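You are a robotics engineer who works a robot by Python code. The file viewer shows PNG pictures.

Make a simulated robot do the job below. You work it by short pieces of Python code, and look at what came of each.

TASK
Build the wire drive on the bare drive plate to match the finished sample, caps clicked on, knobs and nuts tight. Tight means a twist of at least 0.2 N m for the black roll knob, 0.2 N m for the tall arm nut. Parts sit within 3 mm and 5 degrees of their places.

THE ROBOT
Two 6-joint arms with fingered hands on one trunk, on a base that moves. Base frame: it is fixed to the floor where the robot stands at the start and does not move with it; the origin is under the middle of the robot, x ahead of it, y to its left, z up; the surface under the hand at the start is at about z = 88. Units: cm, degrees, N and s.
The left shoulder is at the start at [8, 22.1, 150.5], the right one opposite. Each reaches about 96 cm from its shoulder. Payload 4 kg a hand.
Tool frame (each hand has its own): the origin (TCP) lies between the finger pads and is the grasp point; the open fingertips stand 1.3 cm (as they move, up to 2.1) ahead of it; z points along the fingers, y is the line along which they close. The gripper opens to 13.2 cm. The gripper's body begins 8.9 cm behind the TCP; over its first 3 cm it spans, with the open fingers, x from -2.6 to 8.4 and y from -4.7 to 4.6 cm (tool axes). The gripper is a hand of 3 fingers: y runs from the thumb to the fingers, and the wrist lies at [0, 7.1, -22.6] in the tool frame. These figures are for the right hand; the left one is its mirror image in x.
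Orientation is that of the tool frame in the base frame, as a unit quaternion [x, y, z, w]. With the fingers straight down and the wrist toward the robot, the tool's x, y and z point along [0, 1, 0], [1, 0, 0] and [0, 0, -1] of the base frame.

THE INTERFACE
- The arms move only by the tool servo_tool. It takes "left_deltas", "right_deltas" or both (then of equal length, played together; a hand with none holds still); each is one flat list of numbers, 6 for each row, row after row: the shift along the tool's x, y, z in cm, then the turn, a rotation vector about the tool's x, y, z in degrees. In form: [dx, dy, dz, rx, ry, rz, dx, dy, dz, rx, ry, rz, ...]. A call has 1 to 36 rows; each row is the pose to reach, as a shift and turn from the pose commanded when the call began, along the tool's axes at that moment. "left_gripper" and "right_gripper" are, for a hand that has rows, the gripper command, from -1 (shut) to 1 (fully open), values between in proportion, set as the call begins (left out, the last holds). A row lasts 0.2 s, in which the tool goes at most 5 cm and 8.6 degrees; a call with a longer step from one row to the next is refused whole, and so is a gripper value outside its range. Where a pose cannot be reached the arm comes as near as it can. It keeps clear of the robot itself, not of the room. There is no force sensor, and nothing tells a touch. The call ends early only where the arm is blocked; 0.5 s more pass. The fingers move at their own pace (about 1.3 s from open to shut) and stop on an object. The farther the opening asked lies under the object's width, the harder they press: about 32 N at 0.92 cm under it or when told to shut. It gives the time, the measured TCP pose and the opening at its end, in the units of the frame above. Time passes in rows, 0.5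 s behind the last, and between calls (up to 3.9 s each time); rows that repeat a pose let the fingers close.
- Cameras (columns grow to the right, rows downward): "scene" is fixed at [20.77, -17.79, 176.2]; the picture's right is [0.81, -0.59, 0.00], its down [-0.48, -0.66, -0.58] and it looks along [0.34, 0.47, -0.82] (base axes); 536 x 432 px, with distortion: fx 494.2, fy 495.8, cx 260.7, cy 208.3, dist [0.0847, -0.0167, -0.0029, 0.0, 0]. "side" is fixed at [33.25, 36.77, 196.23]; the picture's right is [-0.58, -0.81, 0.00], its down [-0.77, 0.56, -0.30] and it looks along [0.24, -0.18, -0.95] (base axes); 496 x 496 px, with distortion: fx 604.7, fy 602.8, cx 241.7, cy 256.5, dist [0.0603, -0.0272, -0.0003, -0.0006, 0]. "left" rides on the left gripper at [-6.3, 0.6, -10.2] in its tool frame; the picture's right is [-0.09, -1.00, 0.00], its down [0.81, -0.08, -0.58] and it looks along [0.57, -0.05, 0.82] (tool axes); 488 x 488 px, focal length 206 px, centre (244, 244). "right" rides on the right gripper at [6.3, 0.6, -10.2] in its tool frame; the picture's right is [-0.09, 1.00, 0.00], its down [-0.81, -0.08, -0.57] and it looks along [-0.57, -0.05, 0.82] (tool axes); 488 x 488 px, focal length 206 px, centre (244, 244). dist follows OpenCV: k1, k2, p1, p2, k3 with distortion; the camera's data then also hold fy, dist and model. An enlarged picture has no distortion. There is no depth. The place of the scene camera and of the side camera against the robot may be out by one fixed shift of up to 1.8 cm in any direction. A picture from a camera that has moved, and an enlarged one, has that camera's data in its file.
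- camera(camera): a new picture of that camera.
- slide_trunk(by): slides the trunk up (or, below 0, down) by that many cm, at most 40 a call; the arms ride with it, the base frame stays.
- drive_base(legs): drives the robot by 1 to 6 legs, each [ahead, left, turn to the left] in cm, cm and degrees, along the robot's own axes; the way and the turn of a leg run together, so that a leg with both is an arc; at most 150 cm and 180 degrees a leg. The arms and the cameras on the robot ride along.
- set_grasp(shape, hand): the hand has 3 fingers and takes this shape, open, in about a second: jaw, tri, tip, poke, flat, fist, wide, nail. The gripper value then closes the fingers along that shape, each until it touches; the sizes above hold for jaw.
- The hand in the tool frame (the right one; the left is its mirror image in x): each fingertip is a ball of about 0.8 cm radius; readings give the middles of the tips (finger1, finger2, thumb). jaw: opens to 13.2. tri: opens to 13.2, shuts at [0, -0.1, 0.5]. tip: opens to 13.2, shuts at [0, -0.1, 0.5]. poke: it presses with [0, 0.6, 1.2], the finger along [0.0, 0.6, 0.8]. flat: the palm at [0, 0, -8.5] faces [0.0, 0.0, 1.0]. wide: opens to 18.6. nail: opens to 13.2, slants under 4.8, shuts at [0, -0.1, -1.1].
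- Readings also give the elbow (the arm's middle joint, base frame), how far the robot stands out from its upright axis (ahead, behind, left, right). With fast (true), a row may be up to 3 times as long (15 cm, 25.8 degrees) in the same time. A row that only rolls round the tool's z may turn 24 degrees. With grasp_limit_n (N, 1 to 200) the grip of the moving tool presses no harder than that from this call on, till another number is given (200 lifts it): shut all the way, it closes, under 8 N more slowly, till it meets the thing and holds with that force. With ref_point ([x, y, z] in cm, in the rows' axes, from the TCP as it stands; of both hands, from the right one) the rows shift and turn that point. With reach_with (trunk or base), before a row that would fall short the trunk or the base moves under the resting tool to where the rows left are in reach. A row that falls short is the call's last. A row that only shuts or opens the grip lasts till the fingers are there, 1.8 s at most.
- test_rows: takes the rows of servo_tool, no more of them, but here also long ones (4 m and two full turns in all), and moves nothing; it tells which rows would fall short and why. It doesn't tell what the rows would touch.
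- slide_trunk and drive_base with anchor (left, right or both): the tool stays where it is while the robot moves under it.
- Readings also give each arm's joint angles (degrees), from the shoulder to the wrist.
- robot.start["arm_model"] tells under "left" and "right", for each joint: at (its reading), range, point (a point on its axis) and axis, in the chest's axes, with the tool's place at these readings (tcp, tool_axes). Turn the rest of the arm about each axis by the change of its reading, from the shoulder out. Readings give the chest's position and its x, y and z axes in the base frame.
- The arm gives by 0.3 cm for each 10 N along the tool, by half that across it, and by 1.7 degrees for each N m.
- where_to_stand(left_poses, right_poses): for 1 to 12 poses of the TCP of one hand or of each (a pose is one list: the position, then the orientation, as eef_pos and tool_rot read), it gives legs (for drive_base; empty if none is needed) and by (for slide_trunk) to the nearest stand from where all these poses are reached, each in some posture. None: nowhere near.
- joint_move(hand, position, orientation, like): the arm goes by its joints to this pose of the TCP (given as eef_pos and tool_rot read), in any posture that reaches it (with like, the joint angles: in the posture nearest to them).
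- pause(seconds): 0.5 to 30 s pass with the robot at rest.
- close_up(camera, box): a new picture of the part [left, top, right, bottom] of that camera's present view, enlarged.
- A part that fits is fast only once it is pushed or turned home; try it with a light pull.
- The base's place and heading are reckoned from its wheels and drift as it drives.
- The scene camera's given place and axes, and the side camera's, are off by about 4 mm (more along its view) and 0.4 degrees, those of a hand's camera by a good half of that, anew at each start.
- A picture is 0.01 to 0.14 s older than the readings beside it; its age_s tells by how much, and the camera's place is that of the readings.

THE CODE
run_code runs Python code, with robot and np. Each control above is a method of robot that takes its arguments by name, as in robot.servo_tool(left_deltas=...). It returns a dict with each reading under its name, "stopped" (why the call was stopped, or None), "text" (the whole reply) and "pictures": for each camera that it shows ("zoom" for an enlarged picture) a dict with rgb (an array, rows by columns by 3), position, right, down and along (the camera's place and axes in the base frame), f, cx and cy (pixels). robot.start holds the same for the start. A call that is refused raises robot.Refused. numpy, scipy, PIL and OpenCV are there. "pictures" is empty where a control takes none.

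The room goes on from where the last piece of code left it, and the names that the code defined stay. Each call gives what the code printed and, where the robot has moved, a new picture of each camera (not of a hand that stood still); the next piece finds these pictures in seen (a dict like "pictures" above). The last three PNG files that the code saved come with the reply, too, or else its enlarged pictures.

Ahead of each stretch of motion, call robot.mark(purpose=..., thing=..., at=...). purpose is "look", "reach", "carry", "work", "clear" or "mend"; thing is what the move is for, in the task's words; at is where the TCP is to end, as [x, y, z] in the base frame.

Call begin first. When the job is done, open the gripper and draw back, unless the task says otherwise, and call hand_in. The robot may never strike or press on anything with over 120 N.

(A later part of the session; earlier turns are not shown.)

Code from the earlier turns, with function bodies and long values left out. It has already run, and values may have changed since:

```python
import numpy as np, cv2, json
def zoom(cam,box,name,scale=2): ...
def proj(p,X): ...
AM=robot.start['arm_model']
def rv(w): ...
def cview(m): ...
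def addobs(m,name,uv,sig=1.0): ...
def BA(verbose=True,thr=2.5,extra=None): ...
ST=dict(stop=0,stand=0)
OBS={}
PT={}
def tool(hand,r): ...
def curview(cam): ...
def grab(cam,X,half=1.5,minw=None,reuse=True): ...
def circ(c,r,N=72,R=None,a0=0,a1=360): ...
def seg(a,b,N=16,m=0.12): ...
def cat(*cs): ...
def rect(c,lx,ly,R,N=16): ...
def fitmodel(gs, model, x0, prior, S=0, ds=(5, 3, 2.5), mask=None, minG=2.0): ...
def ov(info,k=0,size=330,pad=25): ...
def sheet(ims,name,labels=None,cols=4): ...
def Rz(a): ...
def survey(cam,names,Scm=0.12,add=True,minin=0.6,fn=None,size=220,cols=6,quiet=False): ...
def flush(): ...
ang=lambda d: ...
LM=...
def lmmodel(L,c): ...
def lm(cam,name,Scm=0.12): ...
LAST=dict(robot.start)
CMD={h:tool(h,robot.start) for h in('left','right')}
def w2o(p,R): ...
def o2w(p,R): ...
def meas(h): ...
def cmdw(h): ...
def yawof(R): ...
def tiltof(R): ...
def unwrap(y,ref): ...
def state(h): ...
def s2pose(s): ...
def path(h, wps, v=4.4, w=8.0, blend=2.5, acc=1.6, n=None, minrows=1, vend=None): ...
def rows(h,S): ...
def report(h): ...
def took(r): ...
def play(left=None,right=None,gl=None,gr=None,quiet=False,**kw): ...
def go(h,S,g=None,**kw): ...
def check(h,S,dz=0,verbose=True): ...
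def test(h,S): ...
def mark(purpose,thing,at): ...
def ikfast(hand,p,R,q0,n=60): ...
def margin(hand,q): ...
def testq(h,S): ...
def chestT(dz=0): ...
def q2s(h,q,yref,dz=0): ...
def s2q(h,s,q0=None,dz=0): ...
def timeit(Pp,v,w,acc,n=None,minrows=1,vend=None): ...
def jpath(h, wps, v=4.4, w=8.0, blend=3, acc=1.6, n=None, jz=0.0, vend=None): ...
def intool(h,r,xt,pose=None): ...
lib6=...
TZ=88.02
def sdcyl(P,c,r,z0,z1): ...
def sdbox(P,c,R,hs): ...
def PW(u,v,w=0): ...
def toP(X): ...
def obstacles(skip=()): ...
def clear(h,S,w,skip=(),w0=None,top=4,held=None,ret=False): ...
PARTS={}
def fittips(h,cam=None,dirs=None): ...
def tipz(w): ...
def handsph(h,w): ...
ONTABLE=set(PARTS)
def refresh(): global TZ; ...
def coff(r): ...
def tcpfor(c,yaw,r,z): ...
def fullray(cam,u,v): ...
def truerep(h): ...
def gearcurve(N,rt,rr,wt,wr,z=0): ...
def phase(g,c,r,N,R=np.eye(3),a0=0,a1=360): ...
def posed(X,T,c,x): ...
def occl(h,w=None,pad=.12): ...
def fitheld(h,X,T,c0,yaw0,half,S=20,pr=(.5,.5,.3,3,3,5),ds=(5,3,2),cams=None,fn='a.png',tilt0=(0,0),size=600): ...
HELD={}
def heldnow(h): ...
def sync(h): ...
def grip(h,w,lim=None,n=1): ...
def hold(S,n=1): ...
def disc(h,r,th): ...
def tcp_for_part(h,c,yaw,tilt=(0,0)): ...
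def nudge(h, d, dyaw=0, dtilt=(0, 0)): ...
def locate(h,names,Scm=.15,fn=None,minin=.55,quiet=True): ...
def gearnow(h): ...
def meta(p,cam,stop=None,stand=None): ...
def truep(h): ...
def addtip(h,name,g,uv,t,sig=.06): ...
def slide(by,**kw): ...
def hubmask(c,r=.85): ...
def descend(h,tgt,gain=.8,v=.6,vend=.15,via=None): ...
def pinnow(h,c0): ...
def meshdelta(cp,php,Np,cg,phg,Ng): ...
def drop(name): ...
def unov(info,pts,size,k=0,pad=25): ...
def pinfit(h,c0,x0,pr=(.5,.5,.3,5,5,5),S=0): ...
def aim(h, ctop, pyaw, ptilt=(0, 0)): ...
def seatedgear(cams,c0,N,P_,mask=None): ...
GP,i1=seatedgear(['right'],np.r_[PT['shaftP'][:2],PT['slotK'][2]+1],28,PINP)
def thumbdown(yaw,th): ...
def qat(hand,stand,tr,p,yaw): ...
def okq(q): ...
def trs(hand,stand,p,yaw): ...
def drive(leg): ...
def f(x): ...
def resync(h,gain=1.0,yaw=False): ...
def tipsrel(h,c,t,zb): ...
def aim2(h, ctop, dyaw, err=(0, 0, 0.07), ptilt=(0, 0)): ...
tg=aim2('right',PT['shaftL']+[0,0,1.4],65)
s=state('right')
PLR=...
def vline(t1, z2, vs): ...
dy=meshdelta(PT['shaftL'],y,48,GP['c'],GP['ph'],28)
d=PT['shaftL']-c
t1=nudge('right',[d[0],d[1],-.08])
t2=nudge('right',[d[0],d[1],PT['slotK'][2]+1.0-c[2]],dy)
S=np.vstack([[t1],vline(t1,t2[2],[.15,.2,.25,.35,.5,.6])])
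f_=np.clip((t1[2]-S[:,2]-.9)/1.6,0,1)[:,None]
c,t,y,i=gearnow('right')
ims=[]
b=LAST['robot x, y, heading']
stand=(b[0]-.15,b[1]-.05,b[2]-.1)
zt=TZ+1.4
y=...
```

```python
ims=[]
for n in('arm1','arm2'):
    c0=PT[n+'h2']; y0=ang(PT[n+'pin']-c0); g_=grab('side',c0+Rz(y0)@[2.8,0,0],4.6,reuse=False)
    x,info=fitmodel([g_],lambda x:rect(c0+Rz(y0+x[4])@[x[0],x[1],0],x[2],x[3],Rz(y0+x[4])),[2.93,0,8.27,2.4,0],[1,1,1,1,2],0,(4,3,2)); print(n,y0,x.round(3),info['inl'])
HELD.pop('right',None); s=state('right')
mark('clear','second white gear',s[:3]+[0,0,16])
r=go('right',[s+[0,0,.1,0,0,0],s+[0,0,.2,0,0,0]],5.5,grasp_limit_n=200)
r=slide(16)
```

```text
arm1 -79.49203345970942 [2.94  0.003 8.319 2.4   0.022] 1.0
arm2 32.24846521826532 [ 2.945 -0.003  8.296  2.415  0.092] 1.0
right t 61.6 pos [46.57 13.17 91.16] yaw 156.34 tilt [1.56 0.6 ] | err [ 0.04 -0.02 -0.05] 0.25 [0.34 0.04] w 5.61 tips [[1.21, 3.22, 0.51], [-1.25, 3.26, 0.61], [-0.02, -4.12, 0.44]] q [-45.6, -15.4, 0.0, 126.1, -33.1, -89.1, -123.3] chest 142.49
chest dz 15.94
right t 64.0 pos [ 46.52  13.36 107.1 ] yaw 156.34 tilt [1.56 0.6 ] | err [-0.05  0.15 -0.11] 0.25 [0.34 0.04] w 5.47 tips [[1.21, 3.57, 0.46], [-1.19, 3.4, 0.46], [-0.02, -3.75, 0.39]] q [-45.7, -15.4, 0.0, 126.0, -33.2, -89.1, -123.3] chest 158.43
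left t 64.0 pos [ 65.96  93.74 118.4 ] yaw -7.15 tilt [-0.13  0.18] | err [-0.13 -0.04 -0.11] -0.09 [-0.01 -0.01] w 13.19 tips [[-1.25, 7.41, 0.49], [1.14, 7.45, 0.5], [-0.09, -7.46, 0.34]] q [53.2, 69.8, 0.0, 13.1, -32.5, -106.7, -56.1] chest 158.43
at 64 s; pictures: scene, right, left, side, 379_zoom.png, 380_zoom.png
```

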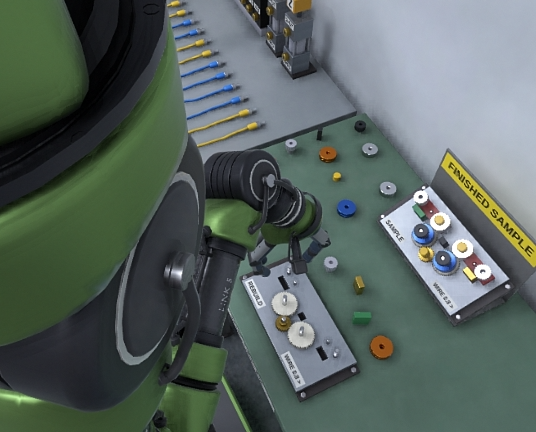

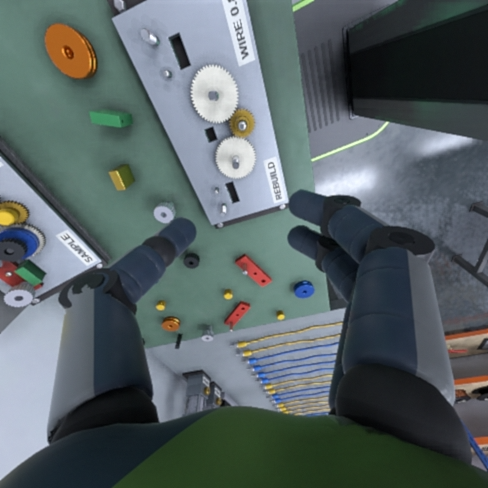

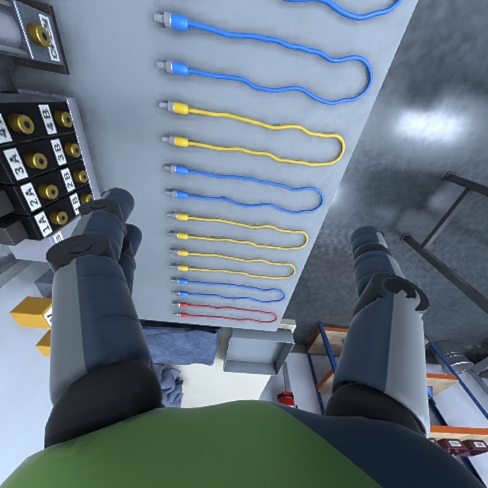

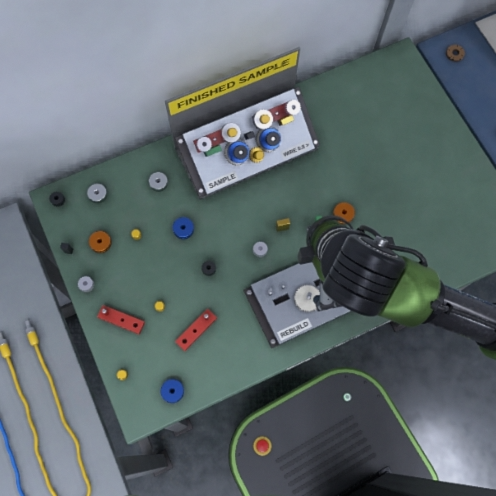

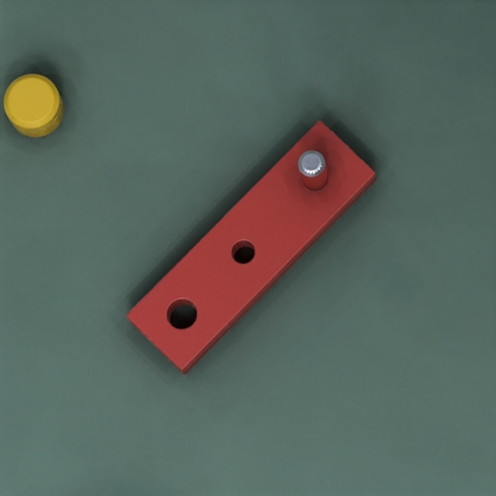

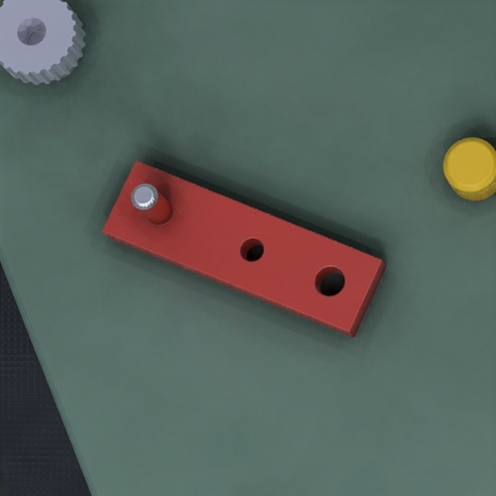

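```python
lib6=lib6.replace("[2.8,0,.5],Rz(y),np.array([3.95,1.2,.5])","[2.95,0,.5],Rz(y),np.array([4.15,1.2,.5])")
src=lib6[lib6.index('def obstacles'):lib6.index('def clear')]; exec(src)
ALL=lambda:[n for n in ['slotG','slotK','slotB','shaftL','shaftR','shaftP','studL','studR','pinL','pinR'] if n not in HID]+[n for n in LM if n.replace('h1','').replace('h2','').replace('pin','' if n.startswith('arm') else 'pin') in ONTABLE]
HID=set(); print(ALL())
locate('right',[n for n in ALL() if n not in('blk','knob2','roller2','roller1','blue1','orange2','cap1','nut2')],Scm=.2)
yA=ang(PT['arm1pin']-PT['arm1h2']); cA=PT['arm1h2']+Rz(yA)@[2.95,0,0]; YA=yA+180
CMD['left']=(tool('left',LAST)[0],CMD['left'][1])
tgL=np.r_[cA[:2],TZ+5.0,YA]
SL=hold(jpath('left',[np.r_[cA[0]+.5,cA[1]+2,TZ+9,YA-4],tgL],vend=.4,blend=4)); e,m,Q=check('left',SL); clear('left',SL,10.6); testq('left',SL); print(np.c_[SL.round(1),Q.round(0)][::2])
SR=jpath('right',[[38,-33,113,80]]); e,m,Q=check('right',SR); print(np.c_[SR.round(1),Q.round(0)][::2]); testq('right',SR)
```

```text
['slotG', 'slotK', 'slotB', 'shaftL', 'shaftR', 'shaftP', 'studL', 'studR', 'pinL', 'pinR', 'nut1', 'nut2', 'knob1', 'knob2', 'roller1', 'roller2', 'blue1', 'blue2', 'orange1', 'orange2', 'arm1h1', 'arm1h2', 'arm2h1', 'arm2h2', 'cap1', 'cap2', 'cap3', 'brass', 'green', 'blk', 'arm1pin', 'arm2pin']
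seen ['slotG', 'slotK', 'slotB', 'shaftL', 'shaftR', 'shaftP', 'studL', 'studR', 'pinL', 'pinR', 'nut1', 'knob1', 'blue2', 'orange1', 'arm1h1', 'arm1h2', 'arm2h1', 'arm2h2', 'cap2', 'cap3', 'brass', 'green', 'arm1pin', 'arm2pin'] bad []
true [ 46.513  13.244 106.958] yaw 156.43 tilt [1.59 0.6 ] true-cmd [-0.049  0.039 -0.227] TZ 87.965
rows 26 ikerr 0.34 margin -9.0 qmin [   2.  -13.    0.   13.  -31. -112.  -53.] qmax [ 52.  70.   0. 106.  39. -78. 100.] qend [  2. -13.   0. 100.  39. -78. 100.]
clear [(2.42, 'arm1', (24, 44)), (3.7, 'table', (24, 14)), (4.0, 'blue2', (24, 14)), (5.6, 'knob1', (24, 44))]
every row is in reach
[[  66.8   93.3  118.1   -6.     0.8   -1.    52.    70.     0.    13.   -31.  -106.   -53. ]
 [  72.1   89.7  116.1    1.3    6.5   -8.2   48.    61.     0.    28.   -25.  -110.   -42. ]
 [  77.4   83.4  113.3   13.3   13.1  -16.    42.    50.     0.    45.   -16.  -112.   -22. ]
 [  79.9   75.7  110.5   27.6   18.1  -20.8   36.    39.     0.    60.    -6.  -112.    -1. ]
 [  79.4   67.4  107.8   42.9   20.7  -22.    30.    29.     0.    72.     3.  -111.    21. ]
 [  76.6   59.5  105.3   57.2   20.5  -20.1   24.    20.     0.    83.    12.  -108.    41. ]
 [  72.3   52.3  103.    69.7   17.7  -16.4   19.    11.     0.    92.    20.  -105.    59. ]
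 [  67.1   45.7  100.9   80.2   13.1  -11.7   15.     3.     0.    99.    27.  -100.    75. ]
 [  62.    40.6   99.1   87.9    7.9   -7.    11.    -4.     0.   103.    32.   -95.    86. ]
 [  57.8   36.9   97.8   93.3    3.3   -2.9    8.    -9.     0.   105.    37.   -91.    94. ]
 [  55.1   34.3   96.1   97.2    0.2   -0.2    5.   -12.     0.   105.    39.   -86.    98. ]
 [  54.5   33.    93.9   99.6   -0.     0.     3.   -13.     0.   102.    39.   -80.   100. ]
 [  54.4   32.6   93.   100.5   -0.     0.     2.   -13.     0.   100.    39.   -78.   100. ]]
rows 15 ikerr 0.00 margin 20.7 qmin [ -44.  -14.    0.  125.  -33.  -93. -139.] qmax [  43.   -5.    0.  126.  -30.  -90. -124.] qend [  43.   -5.    0.  126.  -30.  -93. -139.]
[[  47.1   12.4  107.3  154.5    1.2    0.5  -44.   -14.     0.   125.   -33.   -90.  -124. ]
 [  50.     6.9  108.1  144.6    1.2    0.2  -32.   -13.     0.   125.   -33.   -90.  -126. ]
 [  52.    -1.2  109.   131.7    1.    -0.1  -18.   -11.     0.   126.   -33.   -91.  -128. ]
 [  52.    -9.5  110.   119.2    0.8   -0.2   -3.   -10.     0.   126.   -32.   -92.  -131. ]
 [  49.9  -17.6  110.9  107.1    0.5   -0.3   11.    -8.     0.   126.   -31.   -92.  -133. ]
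 [  45.9  -24.9  111.8   95.4    0.3   -0.3   25.    -7.     0.   126.   -31.   -92.  -136. ]
 [  40.6  -30.8  112.7   84.5    0.1   -0.1   38.    -5.     0.   126.   -30.   -93.  -138. ]
 [  38.   -33.   113.    80.     0.     0.    43.    -5.     0.   126.   -30.   -93.  -139. ]]
every row is in reach
at 64 s; pictures: scene, side, 395_zoom.png, 396_zoom.png, 397_zoom.png
```

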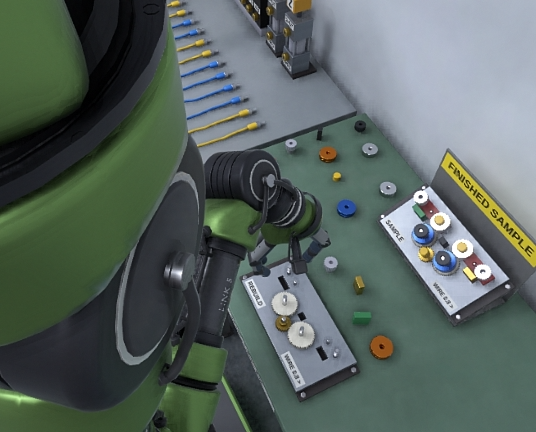

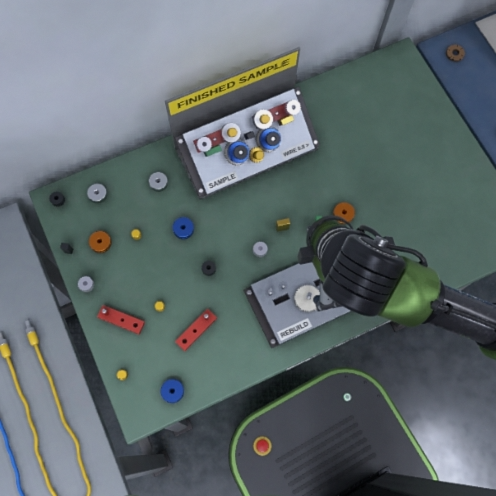

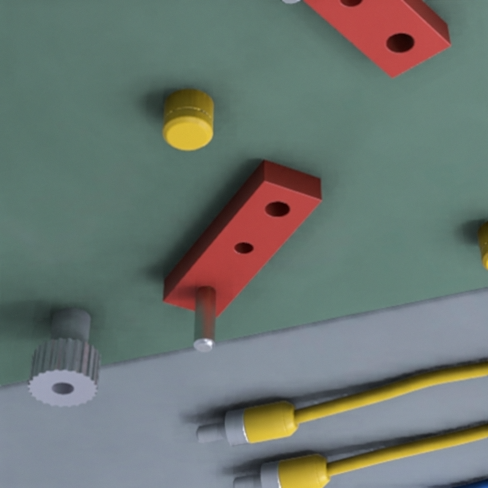

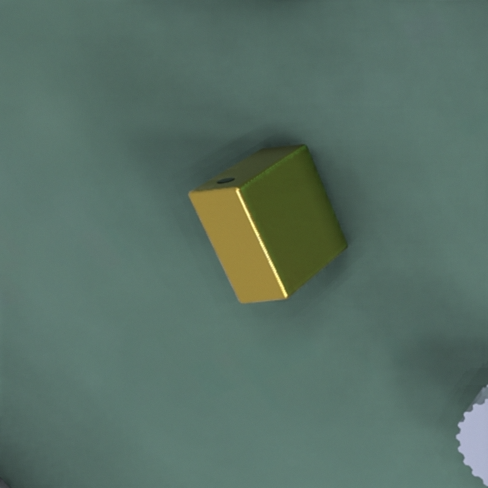

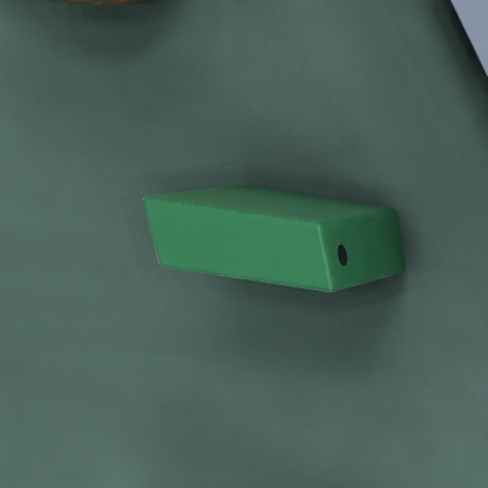

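```python
def outtilt(p,th,h='left'):
    C,c=chestT(); sh=o2w(C@np.array(AM[h]['point'][1])+c,C)[0]; d=np.r_[p[0]-sh[0],p[1]-sh[1],0]; d/=np.linalg.norm(d); return th*np.cross(d,[0,0,1])[:2]
w1=np.r_[64.5,76,98,41,outtilt([64.5,76],4)]; print(s2q('left',w1))
SL=hold(jpath('left',[w1,np.r_[cA[0]+.5,cA[1]+2,TZ+9,YA-4],tgL],vend=.4,blend=4)); e,m,Q=check('left',SL); clear('left',SL,10.6); testq('left',SL); print(np.c_[SL.round(1),Q.round(0)][::2])
```

```text
(array([  47.07049757,   35.88331254,    0.        ,   44.58343811,    0.6469205 , -116.55778612,    1.03423999]), np.float64(6.853907454118223e-05))
rows 26 ikerr 0.40 margin -9.0 qmin [   2.  -13.    0.   13.  -31. -117.  -54.] qmax [ 53.  69.   0. 105.  39. -78. 100.] qend [  2. -13.   0. 100.  39. -78. 100.]
clear [(2.42, 'arm1', (24, 44)), (3.7, 'table', (24, 14)), (3.9, 'arm2', (13, 44)), (4.0, 'blue2', (24, 14))]
left hand would fall short: row 6, 7, 8, 9, 10, 11, 12, 13, 14, 15, 16, 17, 18, 19, 20, 21, 22, 23, 24, 25, 26 (row 6: joint 5 at its end (1 is at the shoulder); short by 3.2 cm and 5.0 degrees; another posture of the arm reaches the last pose; with reach_with the robot looks for a place from which the rows are in reach)
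[[  66.2   93.3  117.7   -5.4    0.1   -0.5   53.    69.     0.    13.   -31.  -106.   -54. ]
 [  67.4   90.   113.     5.5    1.5   -3.9   51.    63.     0.    18.   -24.  -109.   -41. ]
 [  67.4   84.7  106.7   20.7    2.9   -5.7   50.    50.     0.    34.   -14.  -115.   -24. ]
 [  65.8   78.9  100.8   34.7    3.    -4.5   48.    40.     0.    42.    -4.  -117.    -7. ]
 [  66.5   71.8   97.9   46.6    7.1   -4.9   42.    29.     0.    56.     6.  -117.    13. ]
 [  68.    63.5   97.7   57.9   12.1   -7.1   34.    19.     0.    72.    14.  -113.    35. ]
 [  66.9   55.1   97.5   69.4   13.1   -7.3   26.    10.     0.    84.    22.  -108.    54. ]
 [  64.    47.4   97.3   79.8   10.8   -6.    18.     2.     0.    94.    28.  -102.    71. ]
 [  60.4   41.5   97.1   87.7    6.9   -3.9   13.    -5.     0.   100.    33.   -96.    84. ]
 [  57.2   37.1   97.    93.3    2.9   -1.6    9.    -9.     0.   104.    37.   -91.    93. ]
 [  55.    34.2   95.9   97.3    0.2   -0.1    5.   -12.     0.   105.    39.   -86.    98. ]
 [  54.5   33.    93.8   99.6   -0.     0.     3.   -13.     0.   101.    39.   -80.   100. ]
 [  54.4   32.6   93.   100.5    0.    -0.     2.   -13.     0.   100.    39.   -78.   100. ]]
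at 64 s; pictures: scene, side
```

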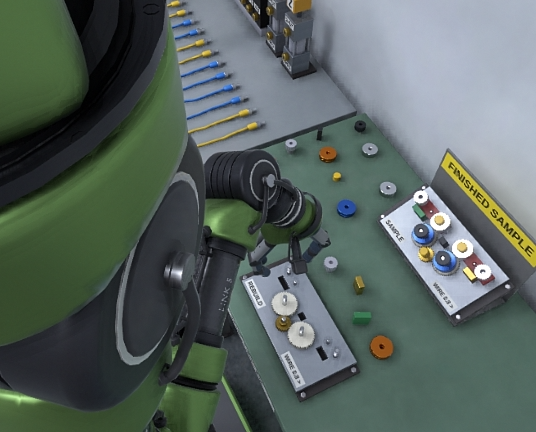

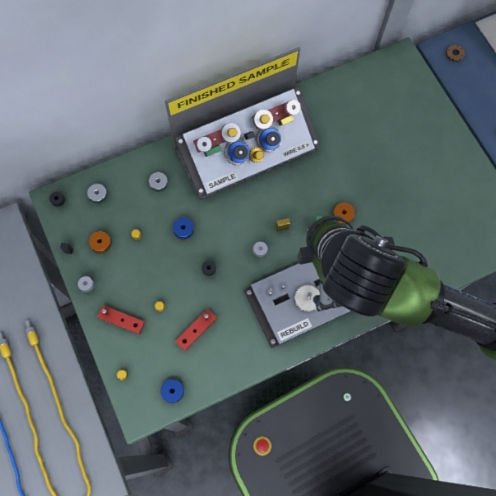

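```python
w1=np.r_[68,79,100,40,outtilt([68,79],11)]; print(s2q('left',w1))
SL=hold(jpath('left',[w1,np.r_[cA[0]+.5,cA[1]+2,TZ+9.5,YA-4],tgL],vend=.4,blend=4)); e,m,Q=check('left',SL); clear('left',SL,10.6)
t=robot.test_rows(left_deltas=rows('left',SL))['text']; print(t[:200],SL[:,0].max())
if t.startswith('every'):
    mark('reach','red pressure arm',np.r_[cA[:2],TZ+1.35])
    r=play(left=SL,right=SR,gl=10.6)
    a=survey('left',ALL(),Scm=.45,fn='b.png',add=False,quiet=False)
```

```text
(array([  46.99600848,   38.96292507,    0.        ,   43.41246235,   -0.02430802, -111.47197811,    0.02531752]), np.float64(0.00017765531100940736))
rows 26 ikerr 0.40 margin -9.0 qmin [   2.  -13.    0.   13.  -31. -112.  -53.] qmax [ 53.  69.   0. 106.  39. -78. 100.] qend [  2. -13.   0. 100.  39. -78. 100.]
clear [(2.42, 'arm1', (24, 44)), (3.7, 'table', (24, 14)), (4.0, 'blue2', (24, 14)), (4.42, 'arm2', (13, 44))]
every row is in reach
left fingertips at the last pose, as now bent (base frame): [[54.3, 40.0, 92.5], [52.0, 39.5, 92.5], [55.9, 25.1, 92.6]] 71.01856745096183
left t 70.3 pos [54.36 32.34 92.8 ] yaw 100.71 tilt [0.03 0.01] | err [-0.04 -0.23 -0.17] 0.21 [0.03 0.01] w 10.68 tips [[-1.18, 6.11, 0.56], [1.23, 6.09, 0.54], [0.0, -6.2, 0.41]] q [1.3, -13.7, 0.0, 100.8, 39.2, -77.2, 100.8] chest 158.4
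right t 70.3 pos [ 38.06 -33.2  112.56] yaw 80.06 tilt [ 0.25 -0.13] | err [ 0.06 -0.2  -0.44] 0.06 [ 0.25 -0.13] w 5.47 tips [[1.21, 3.57, 0.46], [-1.19, 3.4, 0.46], [-0.02, -3.75, 0.39]] q [43.6, -4.9, 0.0, 126.3, -28.9, -92.4, -139.5] chest 158.4
left slotG [  -0.266   -0.122    3.046    1.144 -100.937] inl 0.14 REJ
left slotK [  -0.351   -0.883    1.518    1.183 -102.492] inl 0.41 REJ
left slotB [   0.169    0.64     2.377    1.165 -100.469] inl 0.75 
left shaftL [-0.298 -0.756  0.293  0.389  0.101] inl 0.26 REJ
left shaftR [0.257 0.671 0.289 0.391 0.105] inl 0.56 REJ
left shaftP [ 0.094 -0.503  0.245  0.398  0.15 ] inl 0.11 REJ
left studL [-0.075  0.352  0.299  0.392  0.1  ] inl 0.19 REJ
left pinL [ 0.046 -0.515  0.154  0.295  0.148] inl 0.12 REJ
left knob1 [-0.256  0.212  0.427] inl 1.00 
left blue2 [0.105 0.223 0.515 0.428 0.095] inl 0.27 REJ
left arm1h1 [-0.194  0.02   0.359] inl 0.97 
left arm1h2 [-0.2   -0.014  0.459] inl 0.97 
left arm2h2 [-0.277 -0.023  0.44 ] inl 0.43 REJ
left cap2 [-0.27   0.015  0.7    0.848  0.125] inl 0.58 REJ
left arm1pin [-0.151  0.073  0.272  0.392  0.111] inl 0.82
at 70 s; pictures: scene, right, left, side, b.png
```

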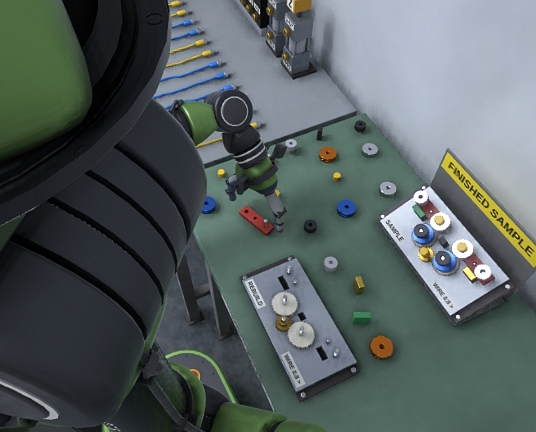

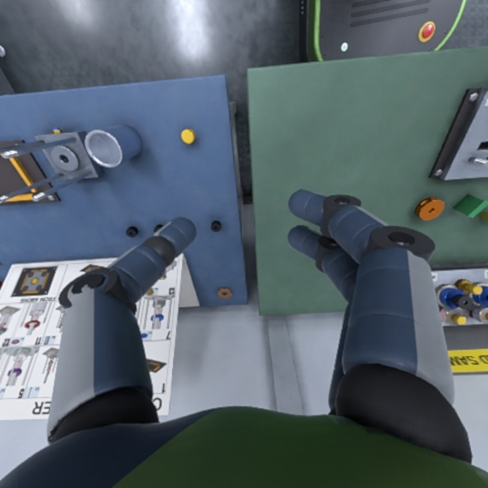

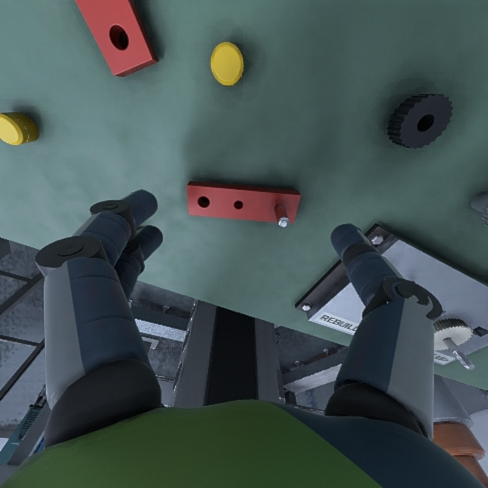

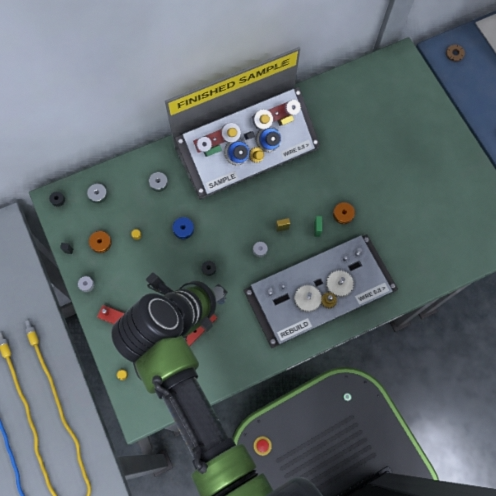

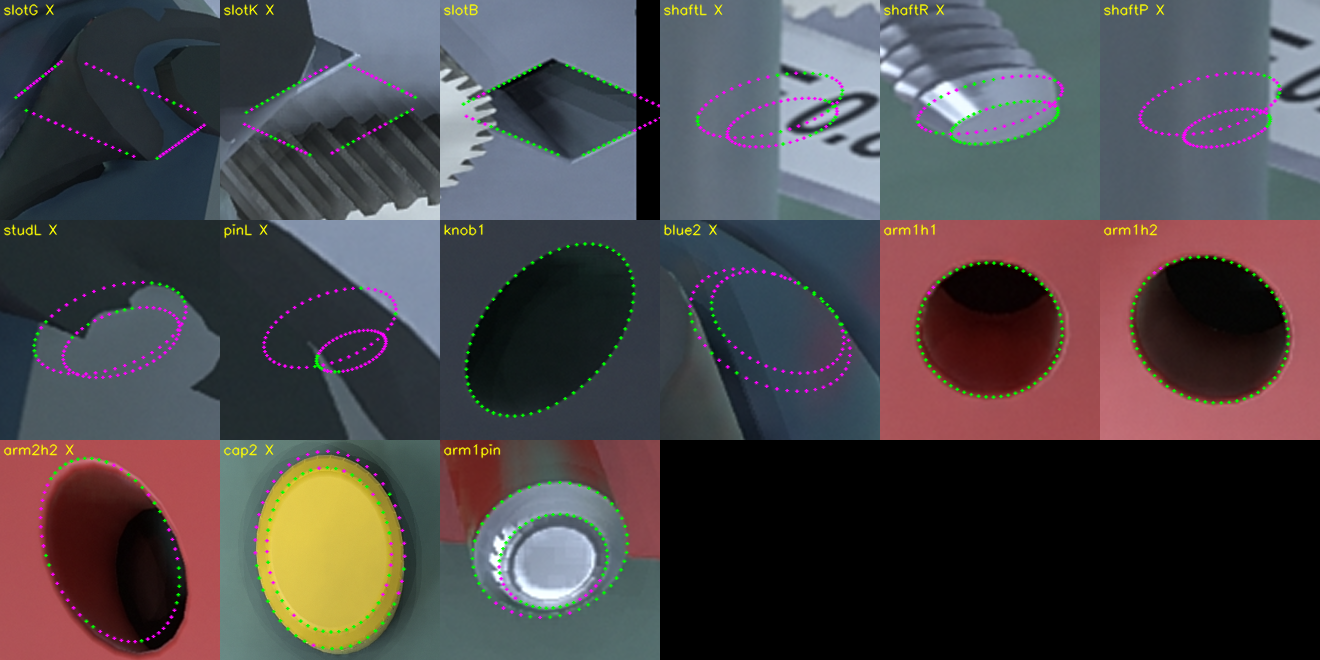

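```python
for n in ['knob1','arm1h1','arm1h2','slotB']:
    i=a[n]; addobs(i['g'],n,i['uv'],max(0.4,0.008*i['ppc'])/i['inl']**2)
BA(False)
def fittips(h):
    p,R=truep(h); out=[];ims=[]
    for i,t in enumerate(LAST[h+'_fingertips']):
        c=p+R@np.array(t); g=grab(h,c,1.3); v=cview(g); n=(c-v['position'])/np.linalg.norm(c-v['position'])
        sl=np.interp(LAST[h+'_width'],[2,6,13.2],[.7,.5,-.2]); ax=R@np.array([0,-sl*np.sign(t[1]),np.sqrt(1-sl*sl)]); e1=ax-n*(ax@n); e1/=np.linalg.norm(e1); B=np.stack([e1,np.cross(n,e1),n],1)
        x,info=fitmodel([g],lambda x:circ(c+B@[x[0],x[1],0],x[2],40,B,-85,85),[0,0,.8 if i<2 else .89],[1,1,.03],20)
        print(i,x.round(3),info['inl'],'tool shift',(R.T@B@[x[0],x[1],0]).round(2)); ims.append(ov(info)); out.append((g,t,proj(v,c+B@[x[0],x[1],0])[0]))
    sheet(ims,'a.png'); return out
ftL=fittips('left')
for j,(g_,t_,uv) in enumerate(ftL): addtip('left','tipL%d'%j,g_,uv,[[-1.2,6.1,.52],[1.2,6.1,.52],[0,-6.22,.38]][j],.07)
BA(False)
def visible(h,names):
    m=curview(h); v=cview(m); oc=occl(h,pad=.1); out=[]
    for n in names:
        L=LM[n]; mod,x0,pr,half=lmmodel(L,PT[n]); X=mod(np.array(x0,float))[0]; d=PT[n]-v['position']
        if d@v['along']<1 or -d[2]/np.linalg.norm(d)<.33: continue
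        uv=proj(v,X); ok=oc(m,v,X)&(uv.min(1)>2)&(uv[:,0]<486)&(uv[:,1]<400)
        if ok.mean()>.8: out.append(n)
    return out
def locate(h,names=None,Scm=.15,fn=None,minin=.55,quiet=True,skip=()):
    names=[n for n in visible(h,ALL() if names is None else names) if n not in skip]
    a=survey(h,names,Scm=Scm,fn=fn,minin=minin,quiet=quiet); BA(False)
    bad=[]
    for n,i in a.items():
        e=np.linalg.norm(proj(cview(i['g']),PT[n])[0]-i['uv'])/i['ppc']
        if e>.035: bad.append((n,round(e,3))); OBS.pop((h,ST['stop'],n))
    if bad: BA(False)
    refresh(); print('seen',list(a),'bad',bad); return truerep(h)
locate('left',Scm=.12,fn='b.png',quiet=False); BA()
```

```text
0 [-0.021  0.147  0.793] 0.8 tool shift [ 0.12 -0.08 -0.02]
1 [0.027 0.068 0.788] 0.85 tool shift [ 0.03 -0.07  0.01]
2 [-0.152  0.048  0.916] 0.825 tool shift [ 0.04 -0.12 -0.1 ]
left knob1 [0.001 0.001 0.435] inl 1.00 
left arm1h1 [-0.002  0.     0.364] inl 0.97 
left arm1h2 [-0.    -0.     0.465] inl 0.97 
left arm2h2 [ 0.006 -0.04   0.437] inl 0.87 
left cap2 [ 0.014 -0.011  0.724  0.848  0.124] inl 0.86 
left arm1pin [0.012 0.003 0.276 0.399 0.111] inl 0.82 
seen ['knob1', 'arm1h1', 'arm1h2', 'arm2h2', 'cap2', 'arm1pin'] bad []
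true [54.435 32.34  92.873] yaw 100.67 tilt [ 0.05 -0.06] true-cmd [ 0.032 -0.216 -0.094] TZ 87.923
scene [-1.238 -0.878  0.222] [ 0.237 -0.162 -0.16 ] sd [0.086 0.081 0.075] [0.041 0.049 0.041]
side [-0.888  0.721 -0.975] [0.119 0.101 0.096] sd [0.142 0.143 0.096] [0.072 0.07  0.042]
left [-0.167 -0.047 -0.336] [ 0.05  -0.138  0.15 ] sd [0.045 0.044 0.058] [0.111 0.091 0.079]
right [0.153 0.09  0.11 ] [ 0.124 -0.042 -0.133] sd [0.021 0.029 0.046] [0.037 0.041 0.044]
('left', 31) [ 0.013 -0.051  0.023] [-0.042 -0.01  -0.019]
('right', 28) [-0.042 -0.026 -0.021] [0.079 0.046 0.014]
('right', 30) [-0.022 -0.011 -0.094] [-0.005  0.024  0.051]
stand 1 [-0.171 -0.105 -0.009] [ 0.026  0.007 -0.076]
rms 0.32 n 269
at 70 s; pictures: a.png, b.png
```

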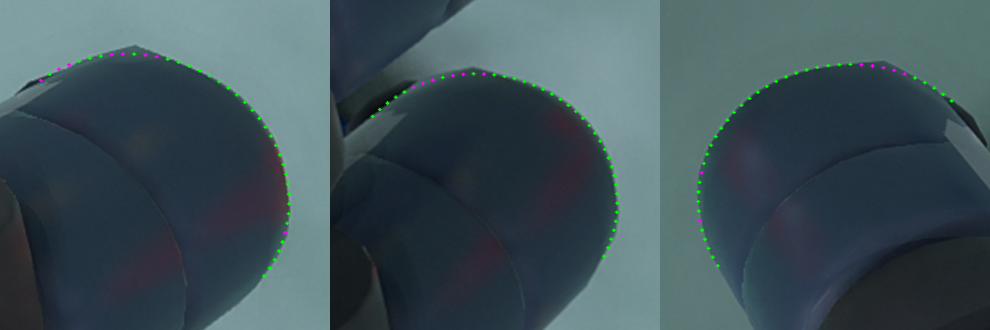

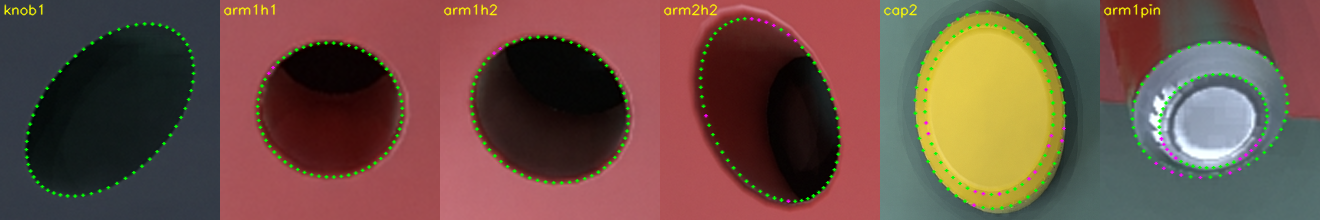

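```python
resync('left',1.0,yaw=True)
yA=ang(PT['arm1pin']-PT['arm1h2']); yA2=ang(PT['arm1h1']-PT['arm1h2']); print(yA,yA2); cA=PT['arm1h2']+Rz(yA)@[2.95,0,0]; YA=yA+180
tg=np.r_[cA[:2],TZ+1.28,YA]
S=descend('left',tg,v=.9,via=TZ+3.2); print(S.round(2)); clear('left',S,10.0)
r=go('left',S,10.0,grasp_limit_n=200)
locate('left',Scm=.12,skip=['arm1pin'])
```

```text
-79.43507807376322 -79.37973724833792
[[ 54.43  32.38  92.59 100.65  -0.     0.  ]
 [ 54.41  32.47  91.96 100.61  -0.     0.  ]
 [ 54.39  32.57  91.18 100.57  -0.     0.  ]
 [ 54.39  32.59  90.53 100.56  -0.     0.  ]
 [ 54.39  32.59  90.   100.56  -0.     0.  ]
 [ 54.39  32.59  89.61 100.56  -0.     0.  ]
 [ 54.39  32.59  89.34 100.56  -0.     0.  ]
 [ 54.39  32.59  89.2  100.56  -0.     0.  ]]
clear [(-0.02, 'table', (7, 29)), (0.85, 'arm1', (6, 14)), (2.99, 'blue2', (7, 11)), (5.06, 'knob1', (7, 40))]
left t 72.1 pos [54.37 32.5  89.31] yaw 100.71 tilt [0.03 0.01] | err [-0.02 -0.09  0.11] 0.14 [0.03 0.01] w 10.04 tips [[-1.14, 5.84, 0.51], [1.18, 5.71, 0.56], [0.03, -5.89, 0.33]] q [1.7, -12.7, 0.0, 93.8, 40.3, -72.9, 96.5] chest 158.4
seen ['slotK', 'arm1h1', 'arm1h2', 'cap2'] bad []
true [54.323 32.552 89.32 ] yaw 100.64 tilt [ 0.01 -0.02] true-cmd [-0.072 -0.033  0.121] TZ 87.948
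at 72 s; pictures: scene, left, side, 425_zoom.png, 426_zoom.png, 427_zoom.png
```

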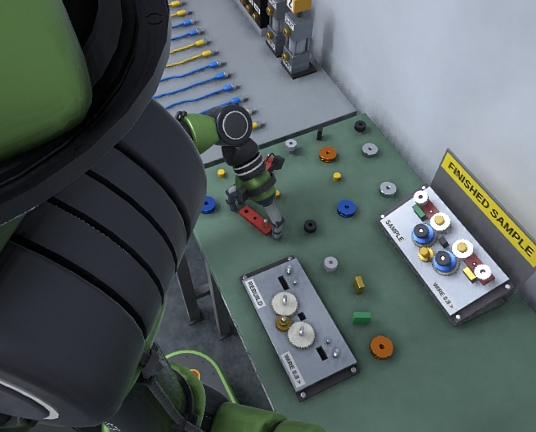

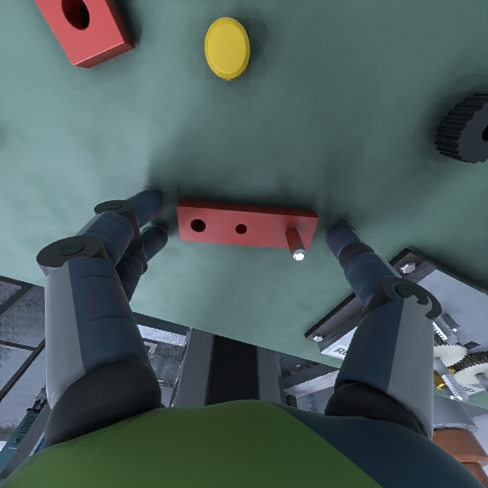

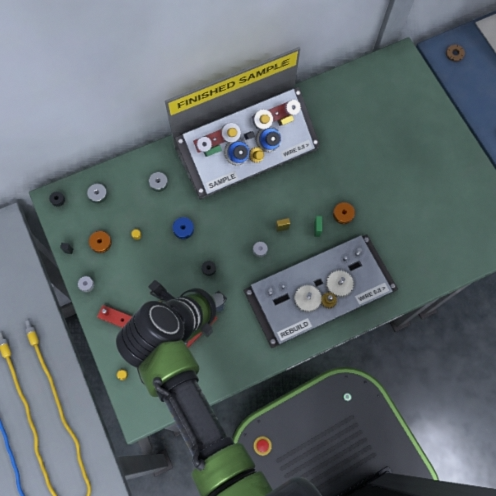

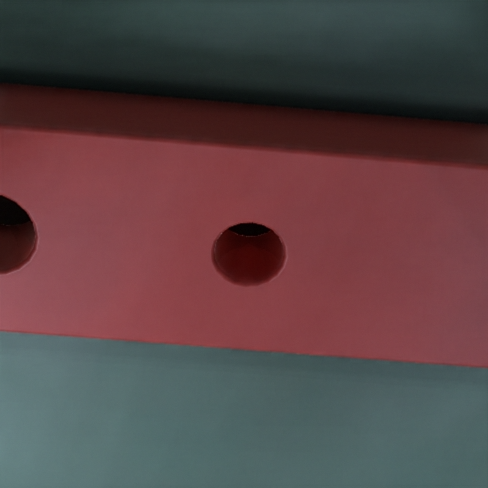

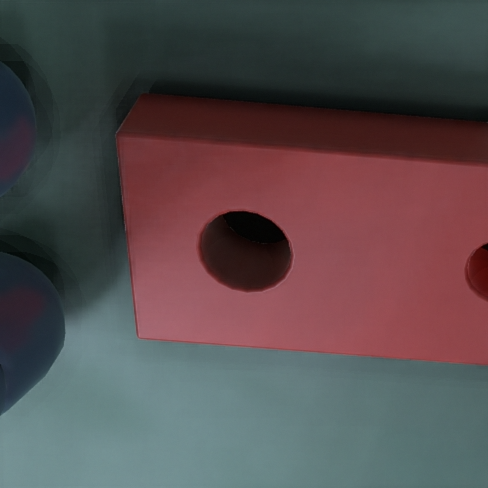

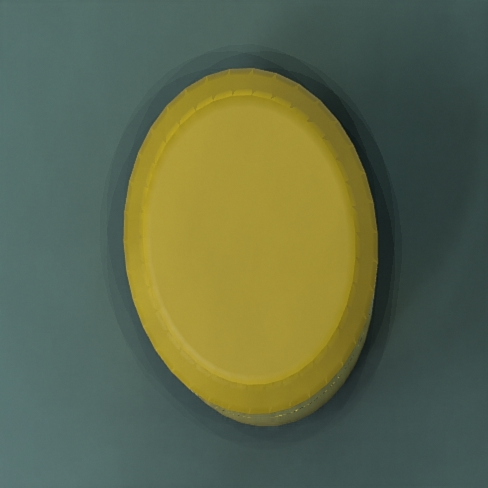

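```python
def armcurves(P_,side,camloc):
    x0,x1,w,r2,r1,zb,rp,zp,rs=P_
    cs=[seg([x0,-w,0],[x1,-w,0],30),seg([x0,w,0],[x1,w,0],30),seg([x0,-w,0],[x0,w,0],8,.2),seg([x1,-w,0],[x1,w,0],8,.2),circ([0,0,0],r2,30),circ([2.6,0,0],r1,24),seg([x0,side*w,zb],[x1,side*w,zb],24)]
    d=camloc[:2]-[5.7,0]; d=d/np.linalg.norm(d); n=np.array([-d[1],d[0]]); a=np.degrees(np.arctan2(-d[1],-d[0]))
    cs+=[seg(np.r_[[5.7,0]+k*rs*n,.9],np.r_[[5.7,0]+k*rs*n,2.0],8) for k in(1,-1)]+[circ([5.7,0,zp],rp,24)]
    return cat(*cs)
c0=PT['arm1h2']; gg=grab('left',cA,4.5,reuse=False); v=cview(gg); cl=Rz(-yA)@(v['position']-c0); side=np.sign(cl[1])
x,info=fitmodel([gg],lambda x:posed(*armcurves(x,side,cl),c0,np.r_[0,0,0,0,0,yA]),[-1.2,7.1,1.2,.46,.36,-1,.22,2.3,.4],[.1]*9,0,(4,3,2,2),mask=occl('left')); print(x.round(3),info['inl']); ARMP=x.copy(); sheet([ov(info,0,1100)],'a.png')
r=grip('left',0,13,n=7)
```

```text
[-1.176  7.073  1.181  0.461  0.359 -1.014  0.22   2.334  0.393] 0.9742268041237113
left t 74.7 pos [54.37 32.54 89.32] yaw 100.71 tilt [ 0.15 -0.1 ] | err [-0.03 -0.05  0.13] 0.14 [ 0.15 -0.1 ] w 7.62 tips [[-1.18, 4.71, 0.48], [1.18, 4.77, 0.47], [-0.05, -4.8, 0.34]] q [1.6, -12.7, 0.0, 93.8, 40.1, -72.9, 96.6] chest 158.4
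at 75 s; pictures: scene, left, side, a.png
```

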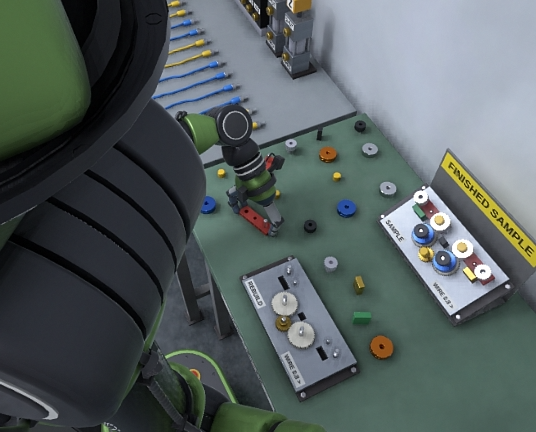

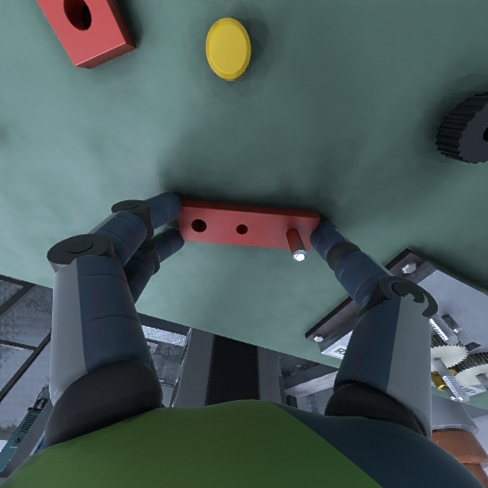

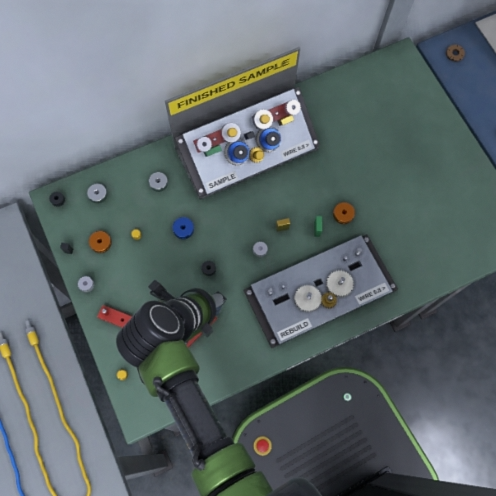

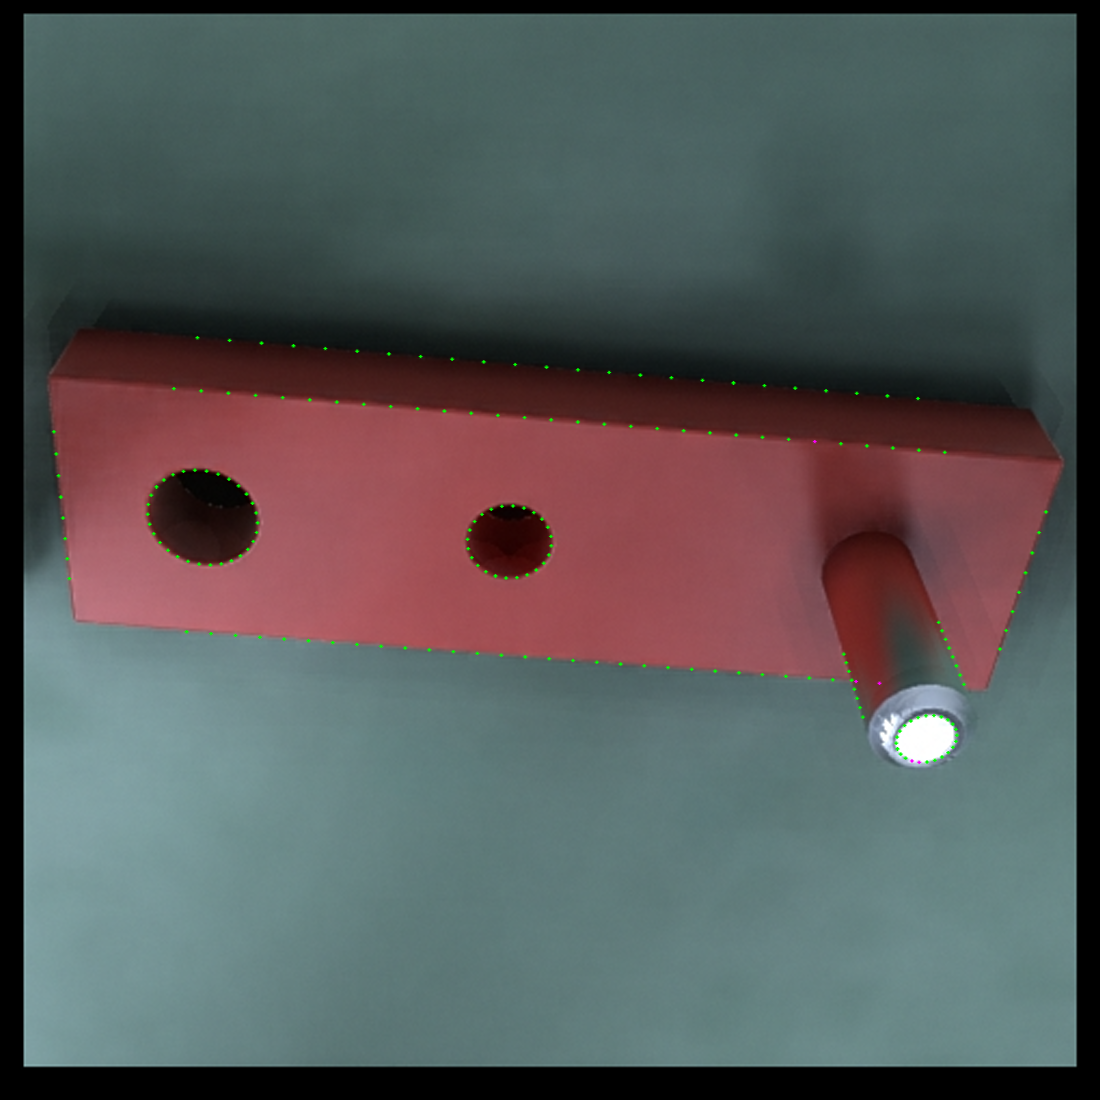

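```python
def armnow(h,guess=None,S=8,pr=(.3,.3,.2,2,2,2),fn='a.png'):
    c0,t0,y0=heldnow(h) if guess is None else guess
    gg=grab(h,c0+Rz(y0)@[2.95,0,0],4.5,reuse=False); v=cview(gg); cl=Rz(-y0)@(v['position']-c0); X,T=armcurves(ARMP,np.sign(cl[1]),cl)
    x,info=fitmodel([gg],lambda x:posed(X,T,c0,x),[0,0,0,t0[0],t0[1],y0],pr,S,(5,3,2,2),mask=occl(h,pad=.05))
    c=c0+x[:3]; p,R=truep(h); Rp=rv(np.radians(np.r_[x[3:5],0]))@Rz(x[5]); HELD[h]=(R.T@(c-p),R.T@Rp)
    print('arm',c.round(3),'tilt',x[3:5].round(2),'yaw %.2f'%x[5],'inl %.2f'%info['inl'],'in tool',HELD[h][0].round(3),'tips in part',[(Rp.T@(p+R@np.array(a)-c)).round(2).tolist() for a in LAST[h+'_fingertips']])
    if fn: sheet([ov(info,0,900)],fn)
    return c,x[3:5],x[5],info
drop('arm1'); locate('left',Scm=.12)
c,t,y,i=armnow('left',(PT['arm1h2'],np.zeros(2),yA))
zoom('left',[130,180,211,261],'g2'); zoom('left',[285,190,366,271],'g3')
```

```text
seen ['slotK', 'studL', 'pinL', 'cap2'] bad []
true [54.331 32.599 89.339] yaw 100.65 tilt [ 0.21 -0.03] true-cmd [-0.063  0.014  0.139] TZ 87.944
arm [53.852 35.472 88.964] tilt [-0.09 -0.01] yaw -79.59 inl 0.92 in tool [-0.06   2.911  0.385] tips in part [[-1.8, 1.11, -0.08], [-1.85, -1.25, -0.08], [7.71, 0.02, 0.01]]
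at 75 s; pictures: a.png, g2.png, g3.png
```

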